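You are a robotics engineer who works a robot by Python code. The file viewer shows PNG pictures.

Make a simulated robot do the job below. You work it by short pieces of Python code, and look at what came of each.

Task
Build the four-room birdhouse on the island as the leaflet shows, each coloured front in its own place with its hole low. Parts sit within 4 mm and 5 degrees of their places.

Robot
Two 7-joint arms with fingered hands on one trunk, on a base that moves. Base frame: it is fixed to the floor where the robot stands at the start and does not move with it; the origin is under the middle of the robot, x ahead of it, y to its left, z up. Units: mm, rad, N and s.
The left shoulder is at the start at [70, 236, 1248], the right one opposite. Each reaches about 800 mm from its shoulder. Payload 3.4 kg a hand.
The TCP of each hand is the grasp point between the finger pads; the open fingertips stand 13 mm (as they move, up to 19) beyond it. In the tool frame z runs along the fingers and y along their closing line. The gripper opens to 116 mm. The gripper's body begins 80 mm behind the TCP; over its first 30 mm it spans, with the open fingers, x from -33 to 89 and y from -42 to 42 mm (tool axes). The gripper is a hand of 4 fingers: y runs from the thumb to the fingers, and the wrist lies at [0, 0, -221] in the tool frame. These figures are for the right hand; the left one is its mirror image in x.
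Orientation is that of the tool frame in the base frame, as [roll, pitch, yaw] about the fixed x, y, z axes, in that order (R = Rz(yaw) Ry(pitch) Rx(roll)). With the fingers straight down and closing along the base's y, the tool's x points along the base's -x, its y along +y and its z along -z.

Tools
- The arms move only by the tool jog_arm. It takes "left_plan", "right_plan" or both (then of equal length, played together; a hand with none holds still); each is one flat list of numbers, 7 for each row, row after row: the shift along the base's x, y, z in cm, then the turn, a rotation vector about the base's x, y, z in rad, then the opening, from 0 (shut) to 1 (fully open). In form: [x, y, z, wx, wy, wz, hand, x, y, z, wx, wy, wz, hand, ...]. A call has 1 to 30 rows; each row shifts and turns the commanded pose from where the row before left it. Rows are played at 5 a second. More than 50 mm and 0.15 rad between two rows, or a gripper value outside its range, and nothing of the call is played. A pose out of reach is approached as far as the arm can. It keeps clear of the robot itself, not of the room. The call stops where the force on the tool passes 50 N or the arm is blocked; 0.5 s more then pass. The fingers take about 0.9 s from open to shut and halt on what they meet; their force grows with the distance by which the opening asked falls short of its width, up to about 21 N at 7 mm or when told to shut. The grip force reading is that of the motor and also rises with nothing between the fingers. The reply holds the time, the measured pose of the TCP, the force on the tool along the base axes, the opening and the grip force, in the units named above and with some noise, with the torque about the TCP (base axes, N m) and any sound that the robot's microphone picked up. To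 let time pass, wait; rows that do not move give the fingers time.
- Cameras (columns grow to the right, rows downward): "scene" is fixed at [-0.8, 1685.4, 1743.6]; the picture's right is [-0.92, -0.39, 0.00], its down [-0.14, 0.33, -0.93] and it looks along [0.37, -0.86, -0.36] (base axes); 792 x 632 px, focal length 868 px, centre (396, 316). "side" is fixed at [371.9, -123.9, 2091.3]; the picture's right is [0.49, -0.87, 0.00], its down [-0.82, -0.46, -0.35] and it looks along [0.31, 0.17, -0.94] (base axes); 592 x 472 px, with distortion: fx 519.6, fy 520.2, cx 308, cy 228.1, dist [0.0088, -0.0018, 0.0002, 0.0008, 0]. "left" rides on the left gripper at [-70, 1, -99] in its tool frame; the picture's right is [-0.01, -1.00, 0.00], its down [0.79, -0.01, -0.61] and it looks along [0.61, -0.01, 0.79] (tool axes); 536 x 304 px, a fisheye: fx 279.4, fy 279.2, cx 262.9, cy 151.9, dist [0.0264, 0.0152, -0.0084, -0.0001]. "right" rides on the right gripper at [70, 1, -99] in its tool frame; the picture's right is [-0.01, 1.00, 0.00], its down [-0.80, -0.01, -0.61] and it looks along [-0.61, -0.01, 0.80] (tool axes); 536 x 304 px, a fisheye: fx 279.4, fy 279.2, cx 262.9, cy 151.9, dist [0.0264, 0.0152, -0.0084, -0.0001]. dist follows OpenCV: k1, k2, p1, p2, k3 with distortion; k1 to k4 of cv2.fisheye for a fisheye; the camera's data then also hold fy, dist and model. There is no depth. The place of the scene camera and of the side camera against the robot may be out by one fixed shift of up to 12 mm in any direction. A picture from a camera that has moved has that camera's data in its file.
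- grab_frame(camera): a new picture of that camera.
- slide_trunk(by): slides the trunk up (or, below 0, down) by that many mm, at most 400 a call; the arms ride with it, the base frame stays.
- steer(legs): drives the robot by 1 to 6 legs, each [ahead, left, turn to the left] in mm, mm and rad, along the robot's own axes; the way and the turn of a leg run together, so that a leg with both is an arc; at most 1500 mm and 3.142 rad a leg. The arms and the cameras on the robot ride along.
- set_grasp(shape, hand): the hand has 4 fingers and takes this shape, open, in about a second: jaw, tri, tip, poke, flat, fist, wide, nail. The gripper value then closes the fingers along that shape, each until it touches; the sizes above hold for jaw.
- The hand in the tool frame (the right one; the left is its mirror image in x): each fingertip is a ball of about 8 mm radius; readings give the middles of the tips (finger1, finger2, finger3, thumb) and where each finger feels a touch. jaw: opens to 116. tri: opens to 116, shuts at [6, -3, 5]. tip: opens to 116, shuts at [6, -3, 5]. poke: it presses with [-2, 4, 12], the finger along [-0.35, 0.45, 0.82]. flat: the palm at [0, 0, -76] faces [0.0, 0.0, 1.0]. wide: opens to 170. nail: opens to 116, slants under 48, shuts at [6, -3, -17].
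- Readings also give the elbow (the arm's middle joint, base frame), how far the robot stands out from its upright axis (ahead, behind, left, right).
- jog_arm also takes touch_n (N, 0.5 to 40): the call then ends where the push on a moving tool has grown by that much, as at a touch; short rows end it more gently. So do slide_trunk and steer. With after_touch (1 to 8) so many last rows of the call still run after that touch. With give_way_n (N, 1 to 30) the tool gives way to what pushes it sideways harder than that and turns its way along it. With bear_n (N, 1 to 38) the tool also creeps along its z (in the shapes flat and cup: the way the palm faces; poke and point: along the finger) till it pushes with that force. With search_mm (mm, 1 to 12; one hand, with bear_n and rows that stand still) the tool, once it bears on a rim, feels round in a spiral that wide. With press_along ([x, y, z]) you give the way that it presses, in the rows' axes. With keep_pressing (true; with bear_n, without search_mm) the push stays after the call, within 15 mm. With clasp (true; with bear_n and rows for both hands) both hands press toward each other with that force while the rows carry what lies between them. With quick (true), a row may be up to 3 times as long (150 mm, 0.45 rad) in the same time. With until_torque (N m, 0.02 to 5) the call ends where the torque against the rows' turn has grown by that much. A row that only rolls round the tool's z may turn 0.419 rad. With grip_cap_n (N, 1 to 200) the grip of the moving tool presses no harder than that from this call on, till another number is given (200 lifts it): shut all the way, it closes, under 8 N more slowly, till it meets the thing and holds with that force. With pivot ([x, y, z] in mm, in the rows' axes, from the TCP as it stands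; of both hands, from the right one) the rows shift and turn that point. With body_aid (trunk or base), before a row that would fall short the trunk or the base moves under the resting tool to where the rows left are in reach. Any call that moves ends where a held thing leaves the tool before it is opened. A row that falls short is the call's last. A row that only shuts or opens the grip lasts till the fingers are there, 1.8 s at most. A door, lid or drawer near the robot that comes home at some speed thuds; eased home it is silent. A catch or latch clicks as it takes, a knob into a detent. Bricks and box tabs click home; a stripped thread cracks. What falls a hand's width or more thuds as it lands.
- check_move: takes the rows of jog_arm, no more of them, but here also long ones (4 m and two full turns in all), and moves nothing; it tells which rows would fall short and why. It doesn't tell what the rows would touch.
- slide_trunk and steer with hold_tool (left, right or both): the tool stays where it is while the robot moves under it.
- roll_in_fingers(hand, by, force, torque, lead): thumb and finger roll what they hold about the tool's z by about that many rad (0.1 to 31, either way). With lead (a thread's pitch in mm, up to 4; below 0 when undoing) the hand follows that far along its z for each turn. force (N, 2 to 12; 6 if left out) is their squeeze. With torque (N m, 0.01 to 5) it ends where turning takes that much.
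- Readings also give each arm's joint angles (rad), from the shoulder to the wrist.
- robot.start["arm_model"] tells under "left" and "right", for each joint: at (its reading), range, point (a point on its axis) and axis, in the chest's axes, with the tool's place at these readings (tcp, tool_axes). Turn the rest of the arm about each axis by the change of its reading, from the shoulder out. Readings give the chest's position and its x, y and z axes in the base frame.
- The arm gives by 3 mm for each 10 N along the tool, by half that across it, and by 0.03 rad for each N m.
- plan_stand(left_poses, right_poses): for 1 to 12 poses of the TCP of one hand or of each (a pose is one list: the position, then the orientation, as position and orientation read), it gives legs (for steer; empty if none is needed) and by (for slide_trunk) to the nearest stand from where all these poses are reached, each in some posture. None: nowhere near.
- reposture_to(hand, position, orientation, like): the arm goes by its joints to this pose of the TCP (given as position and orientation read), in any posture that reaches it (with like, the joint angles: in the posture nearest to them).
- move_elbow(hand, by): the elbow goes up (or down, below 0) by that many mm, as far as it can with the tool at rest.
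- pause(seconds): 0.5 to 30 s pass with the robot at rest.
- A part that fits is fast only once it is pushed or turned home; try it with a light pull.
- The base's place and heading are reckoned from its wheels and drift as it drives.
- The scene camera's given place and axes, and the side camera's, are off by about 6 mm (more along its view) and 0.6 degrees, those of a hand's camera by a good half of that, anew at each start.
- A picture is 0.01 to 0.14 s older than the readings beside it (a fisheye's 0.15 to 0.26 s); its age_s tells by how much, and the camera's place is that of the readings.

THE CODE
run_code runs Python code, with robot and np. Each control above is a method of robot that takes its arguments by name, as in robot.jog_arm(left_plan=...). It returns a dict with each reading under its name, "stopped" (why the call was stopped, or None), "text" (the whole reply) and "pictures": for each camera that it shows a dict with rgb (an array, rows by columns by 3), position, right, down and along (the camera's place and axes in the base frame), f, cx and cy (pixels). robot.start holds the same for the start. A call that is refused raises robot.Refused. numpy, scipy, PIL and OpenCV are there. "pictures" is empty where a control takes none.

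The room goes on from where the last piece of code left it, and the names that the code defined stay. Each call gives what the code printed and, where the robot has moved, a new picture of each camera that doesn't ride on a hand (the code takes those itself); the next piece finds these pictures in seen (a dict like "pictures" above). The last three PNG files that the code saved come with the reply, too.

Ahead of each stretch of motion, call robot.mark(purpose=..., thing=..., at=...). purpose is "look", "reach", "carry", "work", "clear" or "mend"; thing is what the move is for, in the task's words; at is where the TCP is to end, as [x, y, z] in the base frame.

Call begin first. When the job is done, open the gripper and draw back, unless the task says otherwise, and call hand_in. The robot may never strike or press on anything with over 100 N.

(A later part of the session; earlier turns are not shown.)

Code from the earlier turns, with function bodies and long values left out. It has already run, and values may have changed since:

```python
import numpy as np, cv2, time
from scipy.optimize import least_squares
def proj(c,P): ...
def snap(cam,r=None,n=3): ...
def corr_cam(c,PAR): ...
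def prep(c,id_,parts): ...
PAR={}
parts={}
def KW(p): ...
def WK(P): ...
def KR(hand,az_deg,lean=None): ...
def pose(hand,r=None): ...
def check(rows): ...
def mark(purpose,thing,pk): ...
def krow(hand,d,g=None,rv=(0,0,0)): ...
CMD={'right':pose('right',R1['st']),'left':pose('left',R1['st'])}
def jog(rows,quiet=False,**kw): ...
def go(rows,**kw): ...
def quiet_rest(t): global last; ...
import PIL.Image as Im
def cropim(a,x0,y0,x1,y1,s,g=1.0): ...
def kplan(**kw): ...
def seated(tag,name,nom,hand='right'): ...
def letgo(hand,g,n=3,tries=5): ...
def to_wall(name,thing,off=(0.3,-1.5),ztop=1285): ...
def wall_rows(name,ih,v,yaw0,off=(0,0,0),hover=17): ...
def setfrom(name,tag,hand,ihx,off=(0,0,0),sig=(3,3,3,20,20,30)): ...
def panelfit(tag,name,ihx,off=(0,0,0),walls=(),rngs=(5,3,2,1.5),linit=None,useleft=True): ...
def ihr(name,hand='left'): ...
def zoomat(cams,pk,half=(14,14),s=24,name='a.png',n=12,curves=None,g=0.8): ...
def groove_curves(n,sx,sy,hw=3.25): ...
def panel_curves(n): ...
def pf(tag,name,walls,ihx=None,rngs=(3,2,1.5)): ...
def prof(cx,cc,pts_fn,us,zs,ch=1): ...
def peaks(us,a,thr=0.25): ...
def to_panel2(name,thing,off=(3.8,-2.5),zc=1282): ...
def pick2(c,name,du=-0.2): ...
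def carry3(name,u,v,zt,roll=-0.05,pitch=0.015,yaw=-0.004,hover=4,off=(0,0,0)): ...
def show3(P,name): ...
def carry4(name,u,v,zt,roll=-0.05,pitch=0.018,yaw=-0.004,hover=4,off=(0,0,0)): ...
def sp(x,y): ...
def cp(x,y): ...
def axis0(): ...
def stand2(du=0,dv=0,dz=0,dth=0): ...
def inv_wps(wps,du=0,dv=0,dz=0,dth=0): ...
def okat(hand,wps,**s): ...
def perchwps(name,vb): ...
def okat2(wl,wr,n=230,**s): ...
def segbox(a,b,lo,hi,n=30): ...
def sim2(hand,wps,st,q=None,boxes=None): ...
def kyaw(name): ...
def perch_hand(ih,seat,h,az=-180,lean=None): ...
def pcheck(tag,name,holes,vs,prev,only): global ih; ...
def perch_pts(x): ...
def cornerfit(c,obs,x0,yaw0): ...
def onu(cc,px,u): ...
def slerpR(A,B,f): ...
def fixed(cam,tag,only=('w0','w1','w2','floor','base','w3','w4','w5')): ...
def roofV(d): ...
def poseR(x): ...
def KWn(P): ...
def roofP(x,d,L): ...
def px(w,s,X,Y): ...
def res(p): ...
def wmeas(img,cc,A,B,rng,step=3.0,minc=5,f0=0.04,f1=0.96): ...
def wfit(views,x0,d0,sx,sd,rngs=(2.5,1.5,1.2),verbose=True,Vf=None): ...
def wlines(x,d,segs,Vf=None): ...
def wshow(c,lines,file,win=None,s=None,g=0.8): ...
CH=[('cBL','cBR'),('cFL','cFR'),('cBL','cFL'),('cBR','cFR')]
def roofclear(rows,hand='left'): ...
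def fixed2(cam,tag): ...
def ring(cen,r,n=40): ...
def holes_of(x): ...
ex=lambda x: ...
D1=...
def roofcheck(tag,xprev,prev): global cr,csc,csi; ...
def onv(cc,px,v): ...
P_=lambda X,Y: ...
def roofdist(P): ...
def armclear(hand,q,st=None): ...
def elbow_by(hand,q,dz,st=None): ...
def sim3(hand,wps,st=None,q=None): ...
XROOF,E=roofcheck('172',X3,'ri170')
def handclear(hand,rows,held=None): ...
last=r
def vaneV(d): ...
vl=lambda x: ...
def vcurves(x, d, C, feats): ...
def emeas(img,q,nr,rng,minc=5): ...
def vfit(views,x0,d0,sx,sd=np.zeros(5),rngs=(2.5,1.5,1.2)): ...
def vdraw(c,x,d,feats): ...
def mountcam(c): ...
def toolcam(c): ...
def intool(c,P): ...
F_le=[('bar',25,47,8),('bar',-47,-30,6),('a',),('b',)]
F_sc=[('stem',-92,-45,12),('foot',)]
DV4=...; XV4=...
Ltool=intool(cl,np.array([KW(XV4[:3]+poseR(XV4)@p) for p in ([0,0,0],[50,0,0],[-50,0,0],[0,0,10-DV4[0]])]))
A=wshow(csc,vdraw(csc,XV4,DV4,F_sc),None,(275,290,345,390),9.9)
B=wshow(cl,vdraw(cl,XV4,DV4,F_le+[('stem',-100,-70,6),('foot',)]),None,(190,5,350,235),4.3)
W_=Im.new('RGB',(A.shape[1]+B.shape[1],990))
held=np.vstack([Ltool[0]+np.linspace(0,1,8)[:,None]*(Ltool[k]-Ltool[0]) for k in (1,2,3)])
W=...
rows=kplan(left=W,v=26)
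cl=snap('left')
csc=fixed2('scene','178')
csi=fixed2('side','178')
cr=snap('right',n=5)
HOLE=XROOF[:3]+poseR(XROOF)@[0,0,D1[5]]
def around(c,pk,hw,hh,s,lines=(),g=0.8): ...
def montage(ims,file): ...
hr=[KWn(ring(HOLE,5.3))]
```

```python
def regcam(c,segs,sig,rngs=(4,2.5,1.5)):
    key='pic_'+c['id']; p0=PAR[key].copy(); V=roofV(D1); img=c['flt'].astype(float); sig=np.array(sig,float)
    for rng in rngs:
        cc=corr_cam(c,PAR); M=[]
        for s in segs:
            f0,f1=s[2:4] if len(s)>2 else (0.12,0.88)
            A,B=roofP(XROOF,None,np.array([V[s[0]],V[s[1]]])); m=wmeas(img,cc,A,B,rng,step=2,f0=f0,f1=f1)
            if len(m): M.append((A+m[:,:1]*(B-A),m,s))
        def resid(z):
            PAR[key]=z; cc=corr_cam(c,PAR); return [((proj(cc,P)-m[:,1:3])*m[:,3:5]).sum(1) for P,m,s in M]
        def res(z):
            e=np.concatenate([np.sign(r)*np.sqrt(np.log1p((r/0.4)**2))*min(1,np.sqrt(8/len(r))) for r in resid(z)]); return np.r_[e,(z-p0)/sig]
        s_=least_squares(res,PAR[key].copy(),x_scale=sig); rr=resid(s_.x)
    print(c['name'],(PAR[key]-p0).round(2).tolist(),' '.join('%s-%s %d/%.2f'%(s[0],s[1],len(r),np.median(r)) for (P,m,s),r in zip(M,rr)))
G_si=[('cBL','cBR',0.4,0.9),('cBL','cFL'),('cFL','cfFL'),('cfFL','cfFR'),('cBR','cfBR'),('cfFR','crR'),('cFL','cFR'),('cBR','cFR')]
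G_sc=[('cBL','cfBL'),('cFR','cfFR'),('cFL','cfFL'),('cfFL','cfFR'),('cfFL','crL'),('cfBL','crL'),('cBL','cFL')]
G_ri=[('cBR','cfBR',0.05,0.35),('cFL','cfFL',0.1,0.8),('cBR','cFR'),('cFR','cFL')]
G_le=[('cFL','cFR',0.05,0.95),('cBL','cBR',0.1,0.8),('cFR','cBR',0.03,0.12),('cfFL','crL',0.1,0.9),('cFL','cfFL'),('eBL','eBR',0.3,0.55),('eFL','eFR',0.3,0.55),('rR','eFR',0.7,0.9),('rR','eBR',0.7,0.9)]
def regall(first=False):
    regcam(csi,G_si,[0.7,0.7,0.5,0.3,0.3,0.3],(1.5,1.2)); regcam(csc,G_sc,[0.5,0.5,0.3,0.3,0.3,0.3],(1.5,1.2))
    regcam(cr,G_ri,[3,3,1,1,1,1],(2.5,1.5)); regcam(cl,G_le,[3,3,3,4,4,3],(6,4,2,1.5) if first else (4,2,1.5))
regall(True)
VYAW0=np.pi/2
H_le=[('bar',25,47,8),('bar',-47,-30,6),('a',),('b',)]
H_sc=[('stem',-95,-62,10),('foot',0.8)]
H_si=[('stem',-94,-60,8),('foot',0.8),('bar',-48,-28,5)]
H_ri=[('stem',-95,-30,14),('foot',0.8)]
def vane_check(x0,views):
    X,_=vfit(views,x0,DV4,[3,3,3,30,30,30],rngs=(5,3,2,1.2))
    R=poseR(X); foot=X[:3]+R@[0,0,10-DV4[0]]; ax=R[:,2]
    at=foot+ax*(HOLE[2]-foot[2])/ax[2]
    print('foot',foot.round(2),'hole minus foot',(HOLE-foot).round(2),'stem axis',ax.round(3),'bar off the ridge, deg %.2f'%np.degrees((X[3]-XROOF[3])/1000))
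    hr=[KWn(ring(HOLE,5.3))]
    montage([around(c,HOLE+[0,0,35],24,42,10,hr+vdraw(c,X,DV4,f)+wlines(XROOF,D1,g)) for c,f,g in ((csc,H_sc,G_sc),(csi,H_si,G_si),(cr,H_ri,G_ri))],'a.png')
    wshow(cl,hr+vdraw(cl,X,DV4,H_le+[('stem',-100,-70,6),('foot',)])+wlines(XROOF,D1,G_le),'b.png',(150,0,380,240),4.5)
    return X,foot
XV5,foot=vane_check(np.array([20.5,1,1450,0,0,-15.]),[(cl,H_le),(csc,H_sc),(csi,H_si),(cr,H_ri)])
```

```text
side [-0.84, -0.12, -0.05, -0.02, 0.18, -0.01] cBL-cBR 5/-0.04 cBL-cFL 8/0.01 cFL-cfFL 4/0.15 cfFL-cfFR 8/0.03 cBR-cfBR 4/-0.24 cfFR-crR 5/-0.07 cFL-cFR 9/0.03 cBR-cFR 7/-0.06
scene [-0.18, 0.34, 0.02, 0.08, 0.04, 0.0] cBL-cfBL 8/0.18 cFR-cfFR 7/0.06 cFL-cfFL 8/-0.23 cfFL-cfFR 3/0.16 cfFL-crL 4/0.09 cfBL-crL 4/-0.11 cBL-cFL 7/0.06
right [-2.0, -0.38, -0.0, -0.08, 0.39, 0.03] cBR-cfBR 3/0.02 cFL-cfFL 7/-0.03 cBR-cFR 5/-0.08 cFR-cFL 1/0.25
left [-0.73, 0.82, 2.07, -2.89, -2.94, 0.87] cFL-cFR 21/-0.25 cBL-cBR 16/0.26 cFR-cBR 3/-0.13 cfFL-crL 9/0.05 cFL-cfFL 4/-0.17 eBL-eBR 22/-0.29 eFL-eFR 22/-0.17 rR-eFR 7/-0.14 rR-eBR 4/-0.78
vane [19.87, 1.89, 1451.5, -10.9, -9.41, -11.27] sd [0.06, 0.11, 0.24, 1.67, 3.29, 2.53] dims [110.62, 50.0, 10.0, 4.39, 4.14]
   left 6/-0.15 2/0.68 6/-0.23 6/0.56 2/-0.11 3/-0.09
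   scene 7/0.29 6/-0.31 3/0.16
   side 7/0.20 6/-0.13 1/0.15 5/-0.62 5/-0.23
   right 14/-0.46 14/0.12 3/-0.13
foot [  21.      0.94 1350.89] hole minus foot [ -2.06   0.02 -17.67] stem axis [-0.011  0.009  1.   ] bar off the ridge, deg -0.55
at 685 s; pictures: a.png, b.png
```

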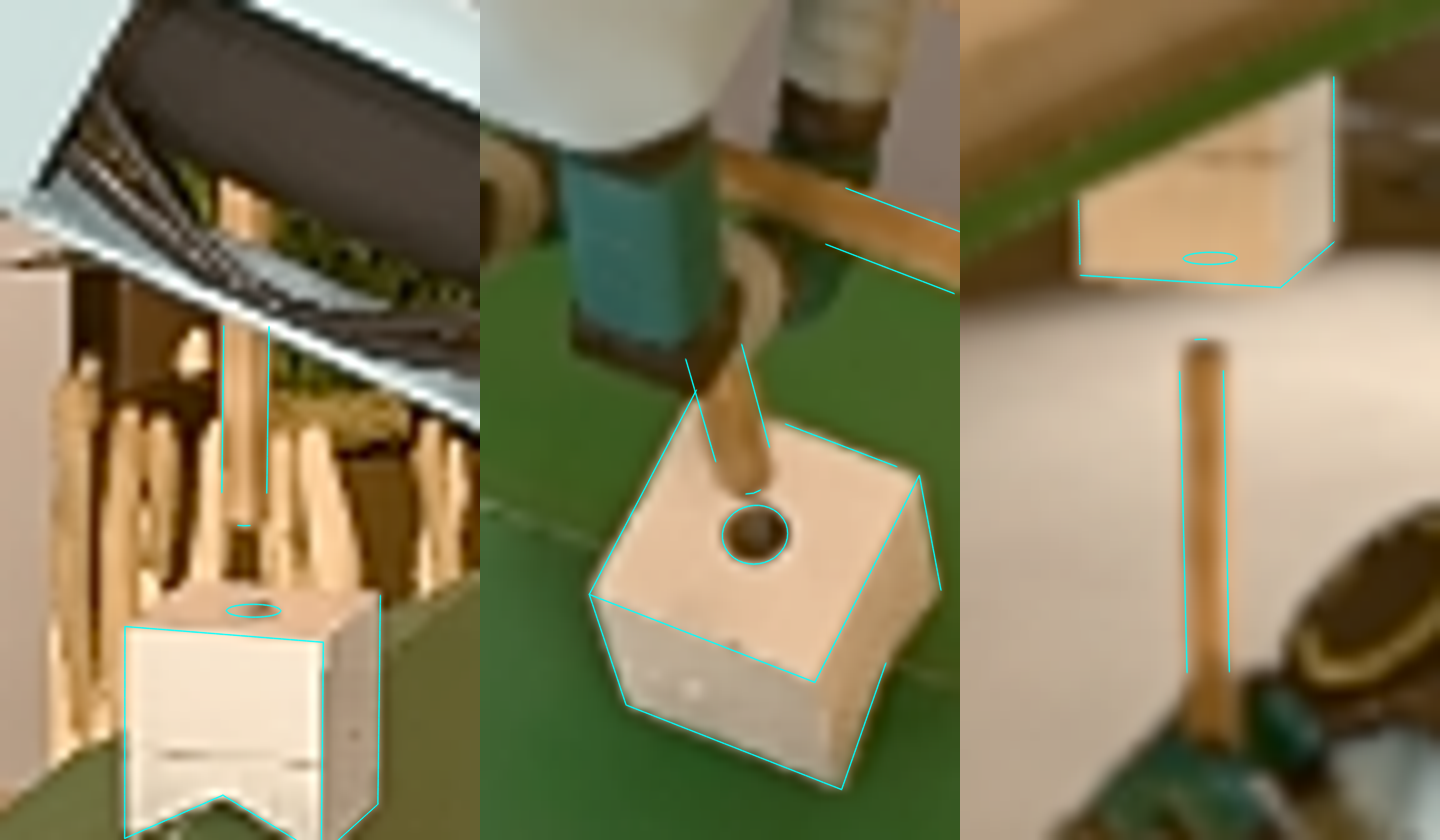

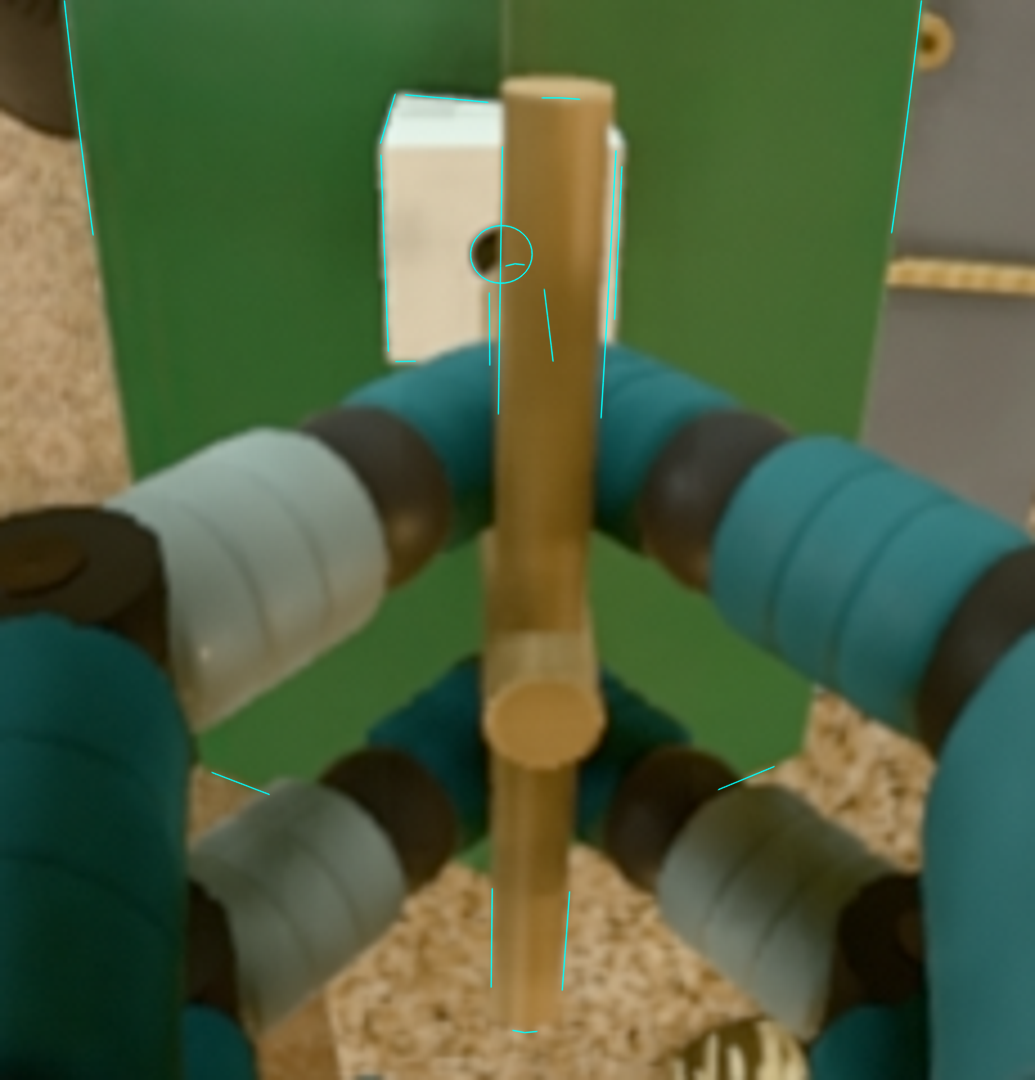

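```python
DV4[3]=4.75
side_sign=None
cc=corr_cam(cl,PAR)
for sg in (1,-1):
    P=vcurves(XV5,DV4,np.array(cc['position']),[('stem',-95,-72,8,(sg,))])[0][0]; print(sg,proj(cc,P)[0].round(1))
    if side_sign is None or proj(cc,P)[0][0]<best: side_sign=sg; best=proj(cc,P)[0][0]
H_le=[('bar',25,47,8),('bar',-47,-30,6),('a',),('b',),('stem',-96,-72,8,(side_sign,))]
XV5,foot=vane_check(XV5+[0,1.2,0.5,0,0,0],[(cl,H_le),(csc,H_sc),(csi,H_si),(cr,H_ri)])
```

```text
1 [271.3  66.1]
-1 [257.7  66.9]
vane [19.76, 3.41, 1451.63, -13.88, -26.04, -4.96] sd [0.06, 0.1, 0.23, 1.51, 3.22, 1.8] dims [110.62, 50.0, 10.0, 4.75, 4.14]
   left 8/-0.08 4/0.55 5/-0.65 6/0.29 3/-0.03 3/0.02 6/-0.40
   scene 6/0.37 7/0.20 3/0.26
   side 5/-0.04 7/0.06 3/1.12 5/-0.51 5/-0.21
   right 8/-0.75 14/-0.01 3/-0.09
foot [  20.24    0.79 1351.04] hole minus foot [ -1.3    0.17 -17.82] stem axis [-0.005  0.026  1.   ] bar off the ridge, deg -0.72
at 685 s; pictures: a.png, b.png
```

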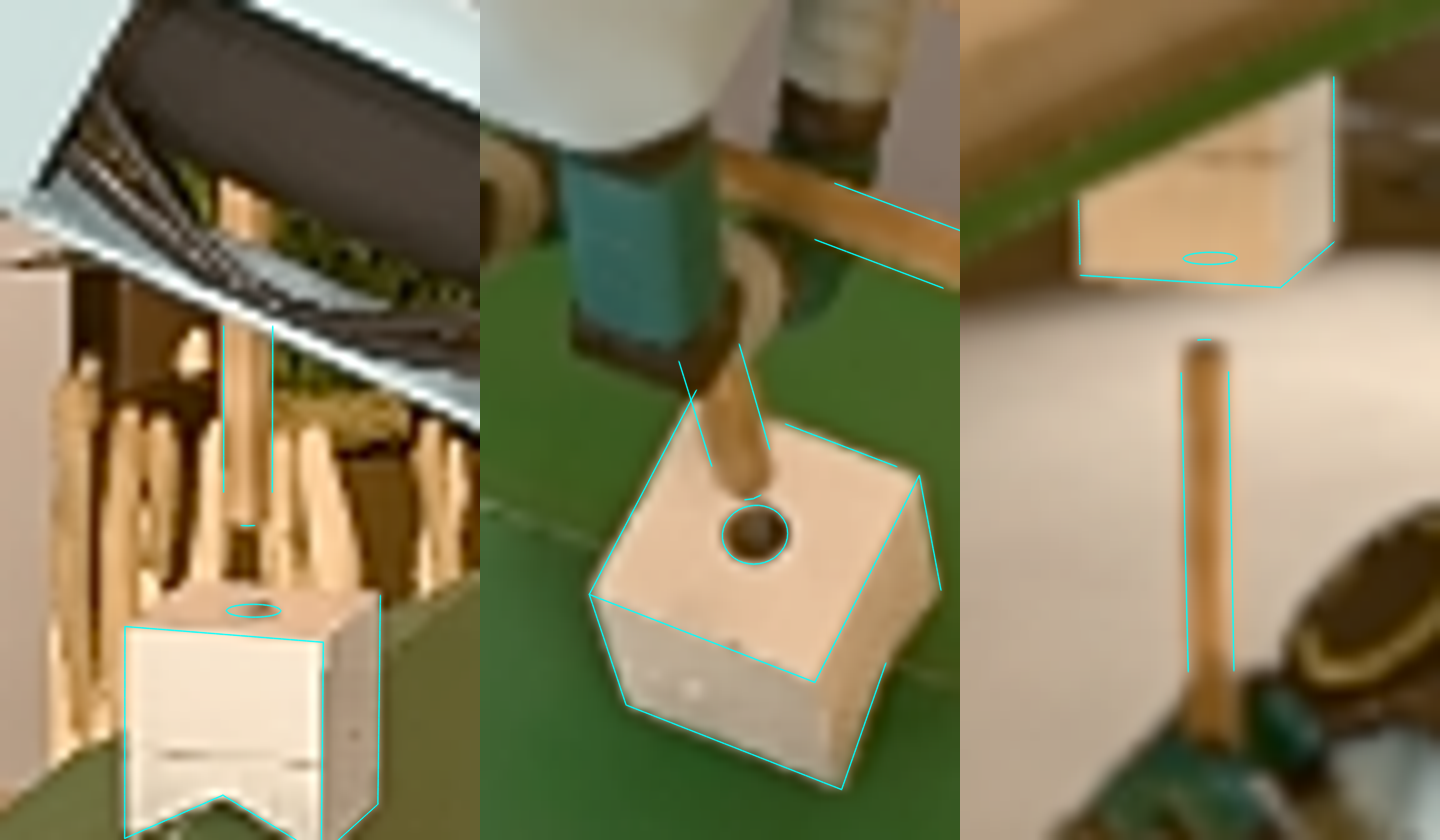

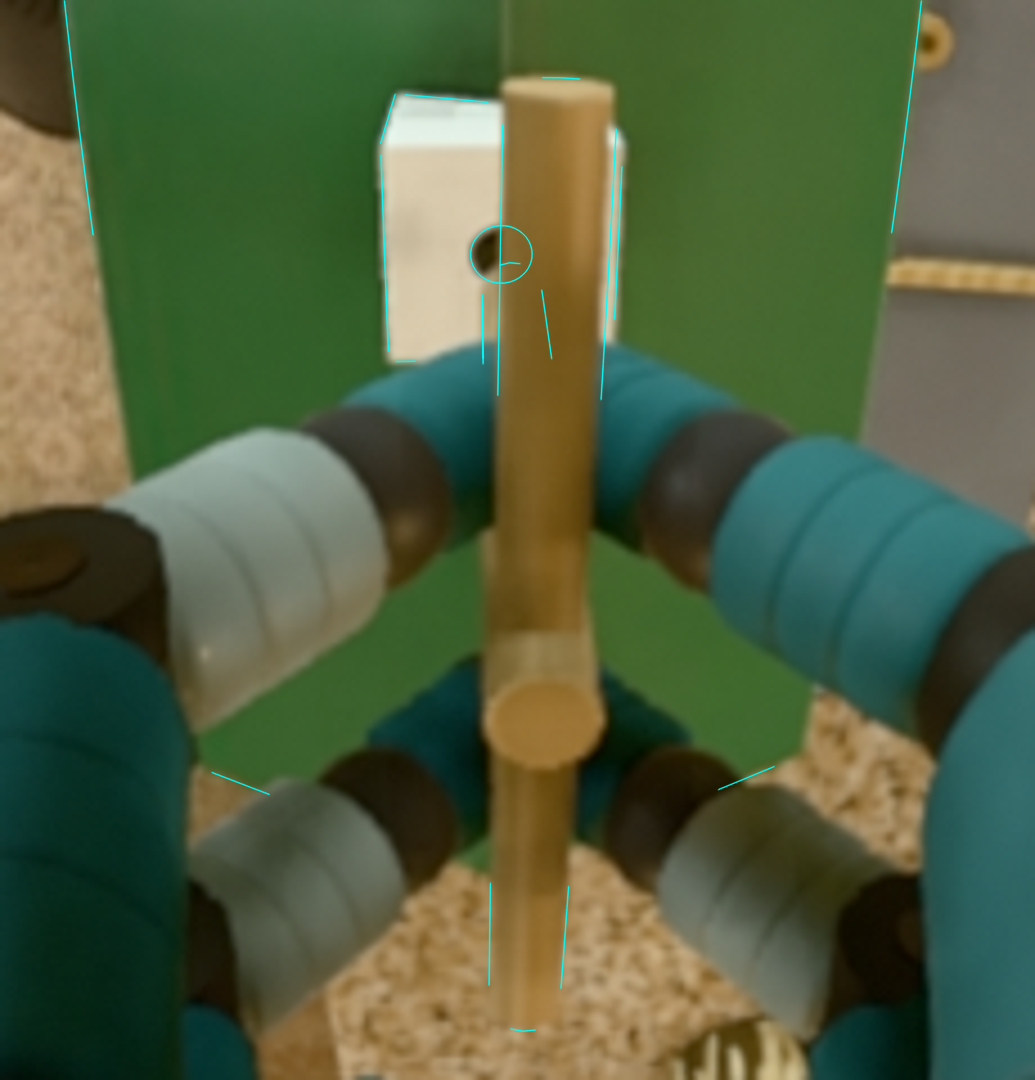

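```python
mark('carry','vane',[19,0,1398])
def newpics(tag,prev):
    global cl,csc,csi,cr
    cl=snap('left'); prep(cl,'le'+tag,parts); cr=snap('right',n=5); prep(cr,'ri'+tag,parts)
    csc=fixed2('scene',tag); csi=fixed2('side',tag)
    for k in ('le','ri','sc','si'): PAR['pic_'+k+tag]=PAR['pic_'+k+prev].copy()
p0=WK(pose('left')[0]); d=np.array([-1.5,-1.5,-14.3])
rows=np.array([krow('left',[d[0]*a,d[1]*a,d[2]*b],rv=np.array([0.015,0,0.010])*a) for a,b in ((0.4,0.2),(0.4,0.33),(0.2,0.3),(0,0.17))])
r=jog({'left':rows}); quiet_rest(0.8)
dm=WK(pose('left')[0])-p0; print(dm.round(2))
newpics('179','178')
G_le=[('cFL','cFR',0.05,0.7),('cBL','cBR',0.1,0.6),('cfFL','crL',0.1,0.9),('cFL','cfFL'),('cFL','cBL',0.05,0.4),('eBL','eBR',0.3,0.55),('eFL','eFR',0.3,0.55),('rR','eFR',0.7,0.9),('rR','eBR',0.7,0.9)]
regall(True)
H_sc=[('stem',-95,-55,10),('foot',0.8)]
XV6,foot=vane_check(XV5+np.r_[d,8,12,0],[(cl,H_le),(csc,H_sc),(csi,H_si),(cr,H_ri[:1])])
```

```text
t 685.9 stopped None
left kit [  20.17   -0.29 1427.6 ] az 90.25 z-axis [0.0215, 0.0101, -0.9997] F [-0.8 -0.5  0.5] T [0.02 0.03 0.03] w 0.0 gf 20.6 q [2.292, 1.042, -1.644, 1.981, -1.021, 1.929, 1.695]
  | left_fingertips: [[-18.9, 3.4, 4.2], [18.8, 3.1, 3.3], [18.9, -3.2, 4.6], [-19.6, -3.7, 3.2]]
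  | left joints allow a turn about the tool's z of: [4.712, -1.396]
[ -0.67  -1.43 -14.4 ]
side [-0.05, -0.04, -0.01, -0.0, 0.02, -0.02] cBL-cBR 5/-0.07 cBL-cFL 7/0.08 cFL-cfFL 4/0.14 cfFL-cfFR 8/-0.00 cBR-cfBR 4/-0.26 cfFR-crR 5/-0.06 cFL-cFR 9/0.08 cBR-cFR 7/-0.06
scene [0.01, 0.01, 0.0, 0.01, -0.0, -0.0] cBL-cfBL 8/0.23 cFR-cfFR 7/0.09 cFL-cfFL 8/-0.20 cfFL-cfFR 3/0.14 cfFL-crL 4/0.08 cfBL-crL 4/-0.10 cBL-cFL 6/0.07
right [0.17, 0.3, 0.0, 0.03, -0.06, -0.06] cBR-cfBR 3/-0.04 cFL-cfFL 7/0.05 cBR-cFR 7/-0.06 cFR-cFL 1/0.30
left [-6.3, 0.72, 1.47, -1.58, -1.8, -1.15] cFL-cFR 16/-0.20 cBL-cBR 12/0.15 cfFL-crL 9/0.44 cFL-cfFL 4/-0.13 cFL-cBL 10/-0.23 eBL-eBR 25/-0.14 eFL-eFR 24/-0.05 rR-eFR 4/-0.11
vane [18.01, 2.91, 1434.97, -2.11, -26.58, -7.73] sd [0.05, 0.11, 0.27, 1.37, 2.99, 1.42] dims [110.62, 50.0, 10.0, 4.75, 4.14]
   left 8/-0.34 7/0.38 5/0.04 6/0.19 2/0.15 3/0.03 6/-0.01
   scene 10/0.27 9/0.12 3/0.97
   side 6/-0.04 8/0.03 3/0.65 4/-0.87 5/-0.58
   right 8/-0.20 14/0.20
foot [  18.78    0.23 1334.39] hole minus foot [ 0.16  0.73 -1.17] stem axis [-0.008  0.027  1.   ] bar off the ridge, deg -0.04
at 687 s; pictures: scene, side, a.png, b.png
```

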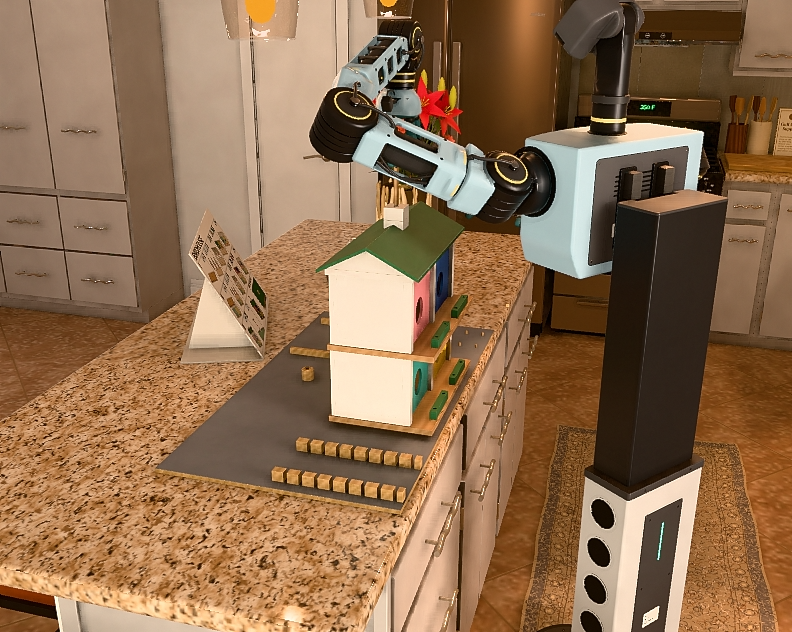

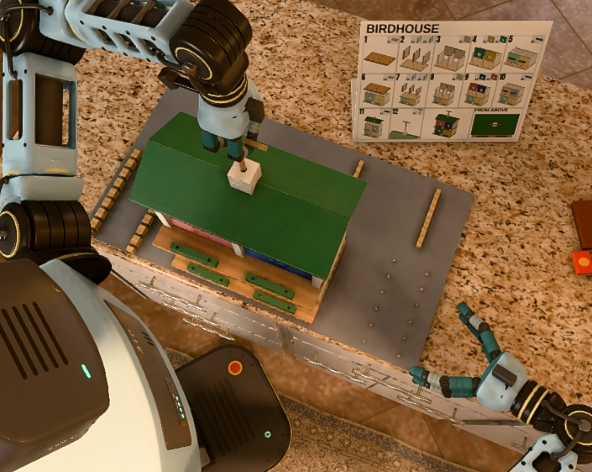

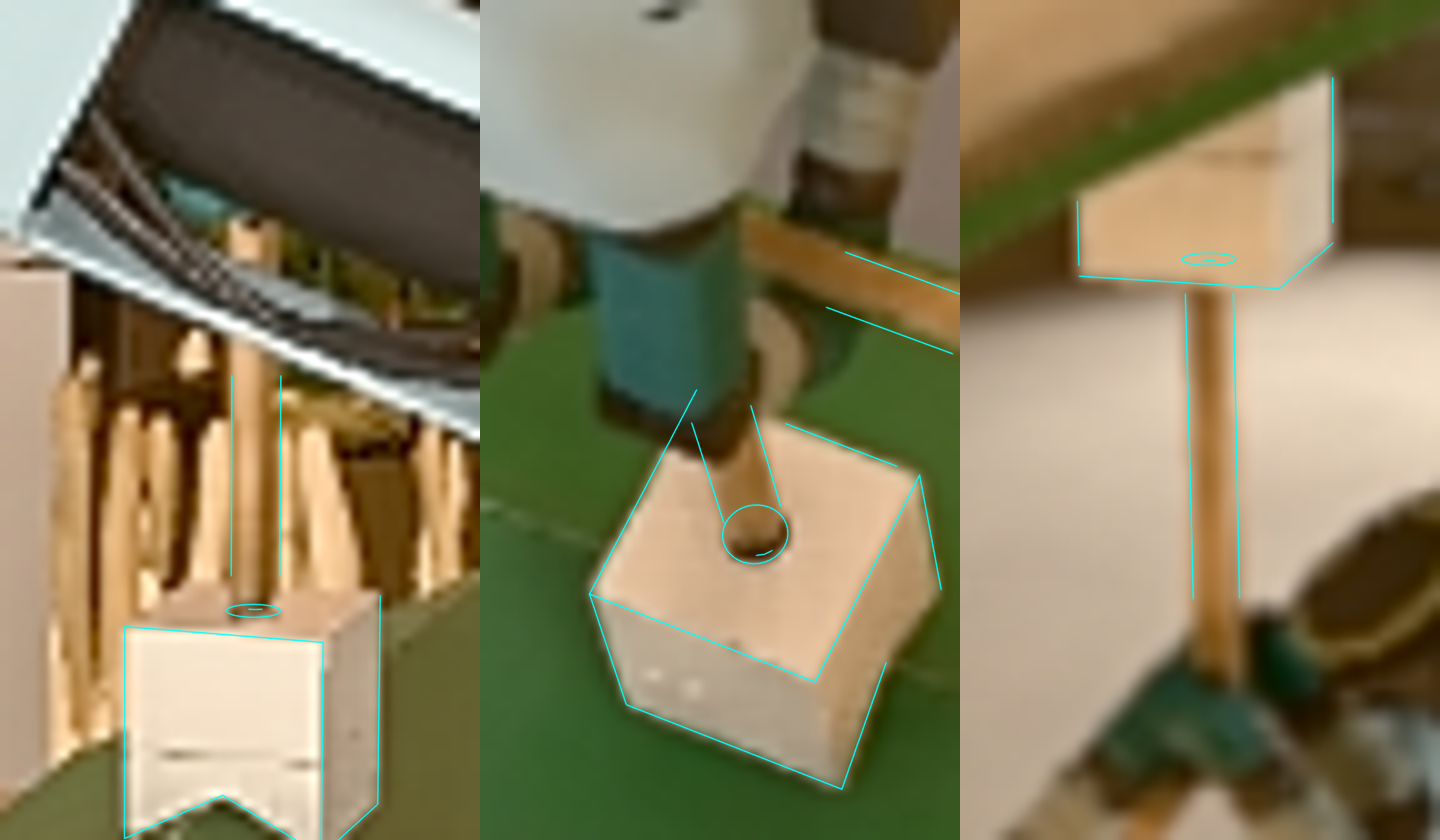

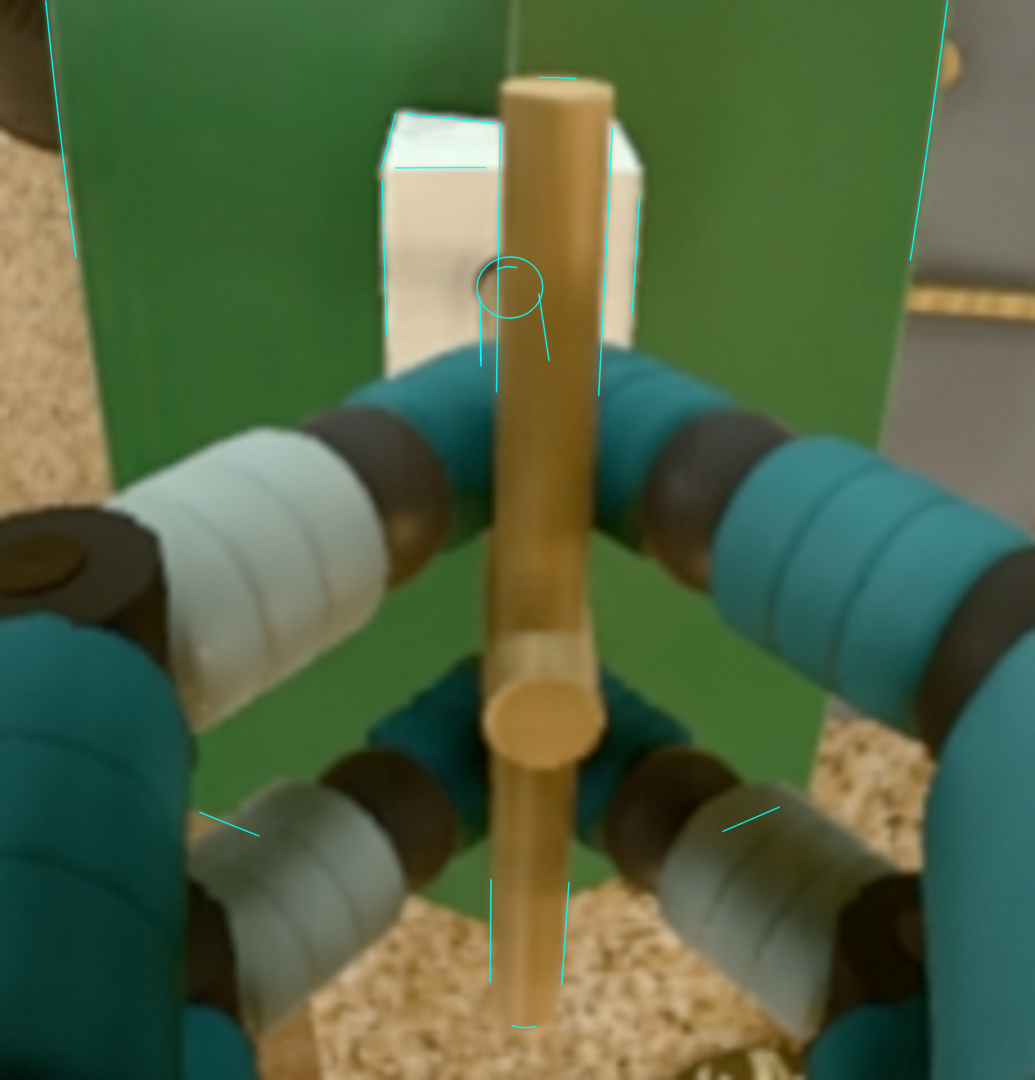

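```python
p0=WK(pose('left')[0]); ref=cl
rows=np.array([krow('left',d) for d in ([0.1,0.3,-1.5],[0,0,-2],[0,0,-2],[0,-0.2,-2.5],[0,-0.3,-2.5],[0,-0.3,-2.5])])
r=jog({'left':rows}); quiet_rest(0.7)
dm=WK(pose('left')[0])-p0; print(dm.round(2),last.get('left_touch'),last['left_mean force'])
newpics('180','179')
montage([np.array(cropim(c['flt'],200,5,340,240,4.2,0.8)) for c in (ref,cl)],'b.png')
montage([around(c,HOLE+[0,0,35],24,42,10,hr) for c in (csc,csi,cr)],'a.png')
```

```text
t 688.6 stopped None
left kit [  18.95   -2.16 1414.1 ] az 90.25 z-axis [0.0215, 0.0101, -0.9997] F [0.5 0.1 0.6] T [-0.01  0.01  0.01] w 0.0 gf 20.8 q [2.271, 1.056, -1.651, 2.012, -1.042, 1.902, 1.698]
  | left_fingertips: [[-18.9, 3.4, 4.2], [18.8, 3.1, 3.3], [18.9, -3.2, 4.6], [-19.6, -3.7, 3.2]]
  | left joints allow a turn about the tool's z of: [4.712, -1.396]
[ -1.2   -1.67 -13.5 ] None [0.27, -0.02, 0.12]
at 689 s; pictures: scene, side, b.png, a.png
```

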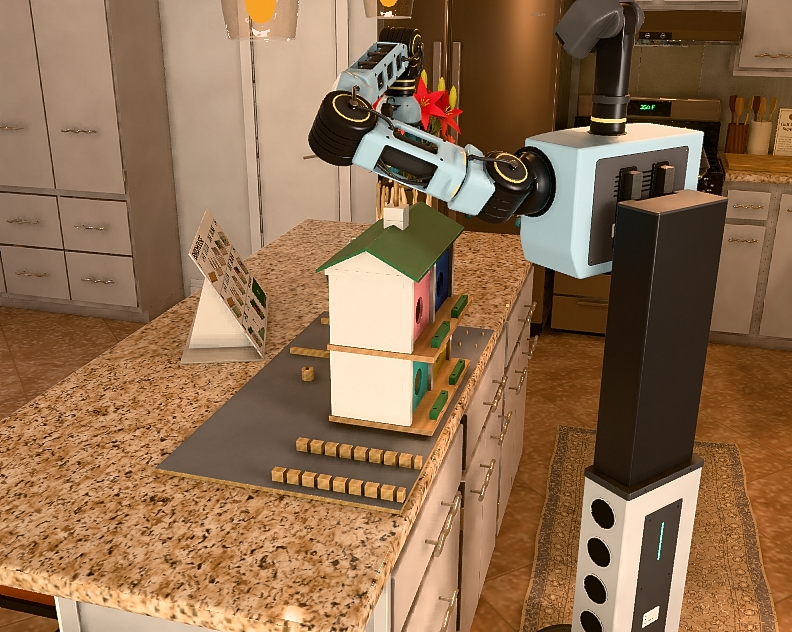

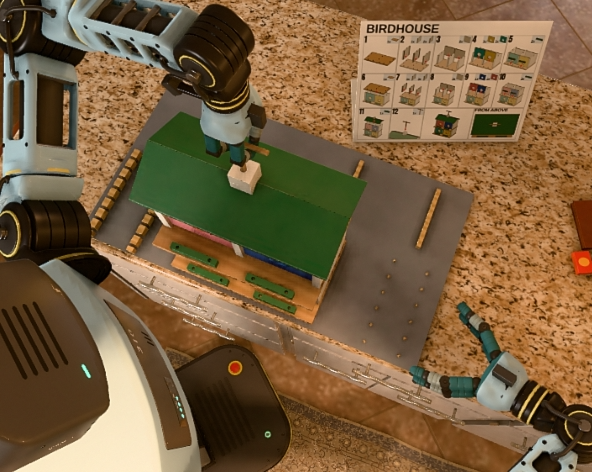

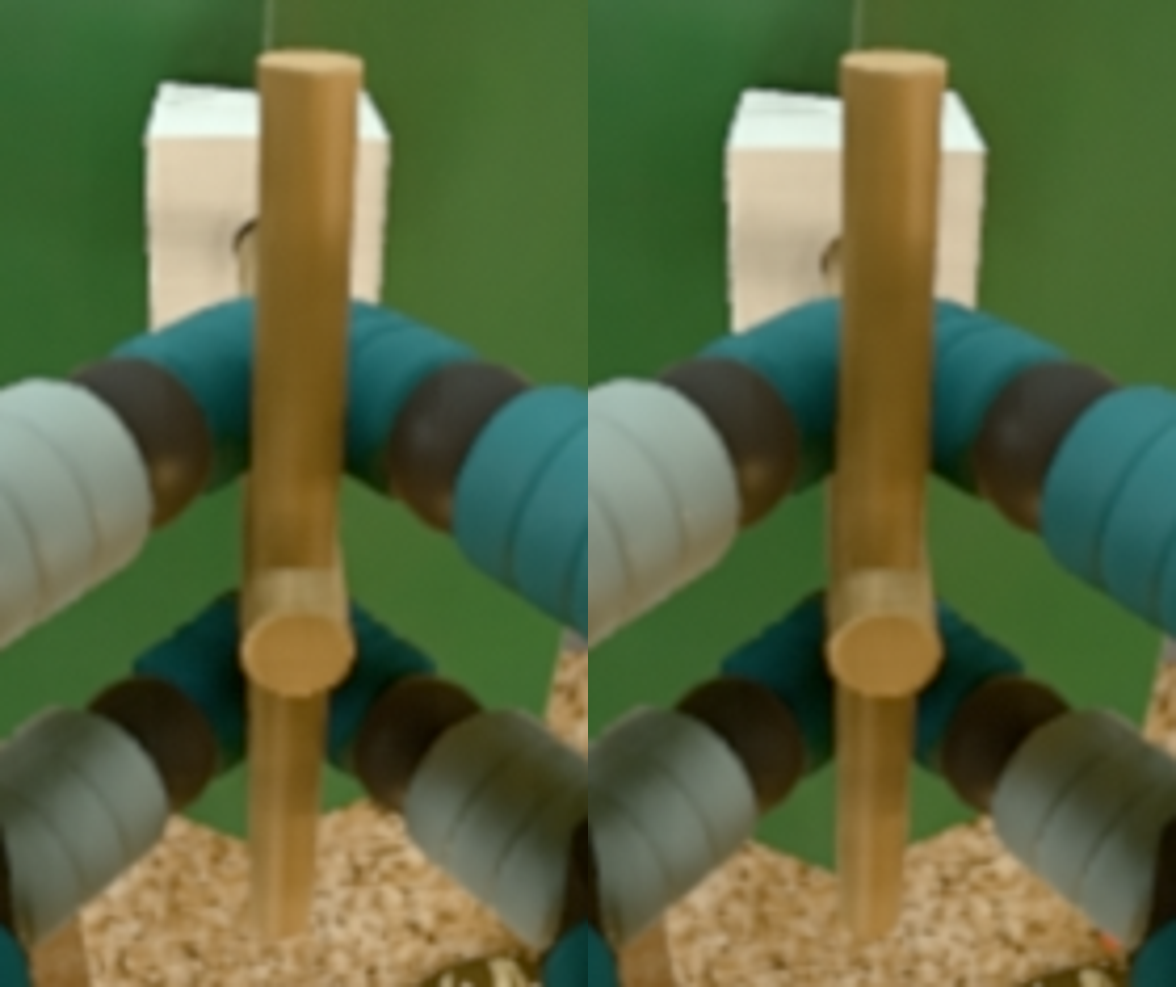

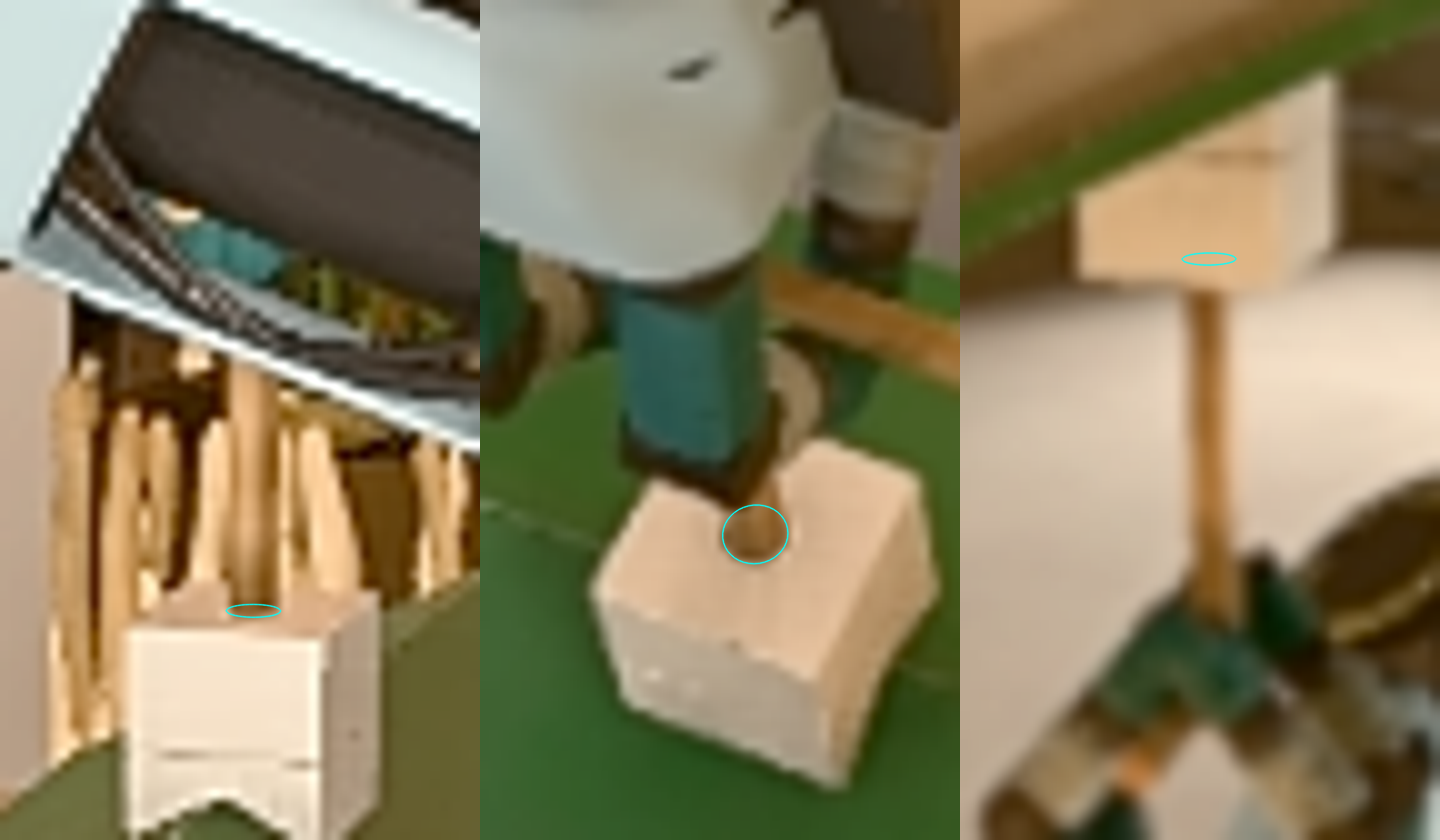

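```python
p0=WK(pose('left')[0]); ref=cl
rows=np.array([krow('left',d) for d in ([0.4,0,-2],[0.4,0,-3],[0.2,0,-3],[0,0,-3],[0,0,-3],[0,0,-3],[0,0,-2])])
r=jog({'left':rows}); quiet_rest(0.7)
dm=WK(pose('left')[0])-p0; print(dm.round(2),last.get('left_touch'),last['left_mean force'])
newpics('181','180')
montage([np.array(cropim(c['flt'],200,5,340,255,4.0,0.8)) for c in (ref,cl)],'b.png')
montage([around(c,HOLE+[0,0,35],24,42,10,hr) for c in (csc,csi,cr)],'a.png')
```

```text
t 691.2 stopped stopped in row 7 (left hand): the held thing left the tool; the commanded pose is now the measured one
left kit [  22.01   -0.91 1396.6 ] az 90.25 z-axis [0.0215, 0.0101, -0.9997] F [ 0.1 -0.3 -0.6] T [0.02 0.03 0.  ] w 0.0 gf 20.6 q [2.239, 1.082, -1.663, 2.054, -1.073, 1.869, 1.702]
  | left_fingertips: [[-18.9, 3.4, 4.2], [18.8, 3.1, 3.3], [18.9, -3.2, 4.6], [-19.6, -3.7, 3.2]]
  | left joints allow a turn about the tool's z of: [4.712, -1.396]
  | stopped in row 7 (left hand): the held thing left the tool; the commanded pose is now the measured one
[  2.96   1.16 -17.5 ] None [0.18, 0.2, -0.02]
at 692 s; pictures: scene, side, b.png, a.png
```

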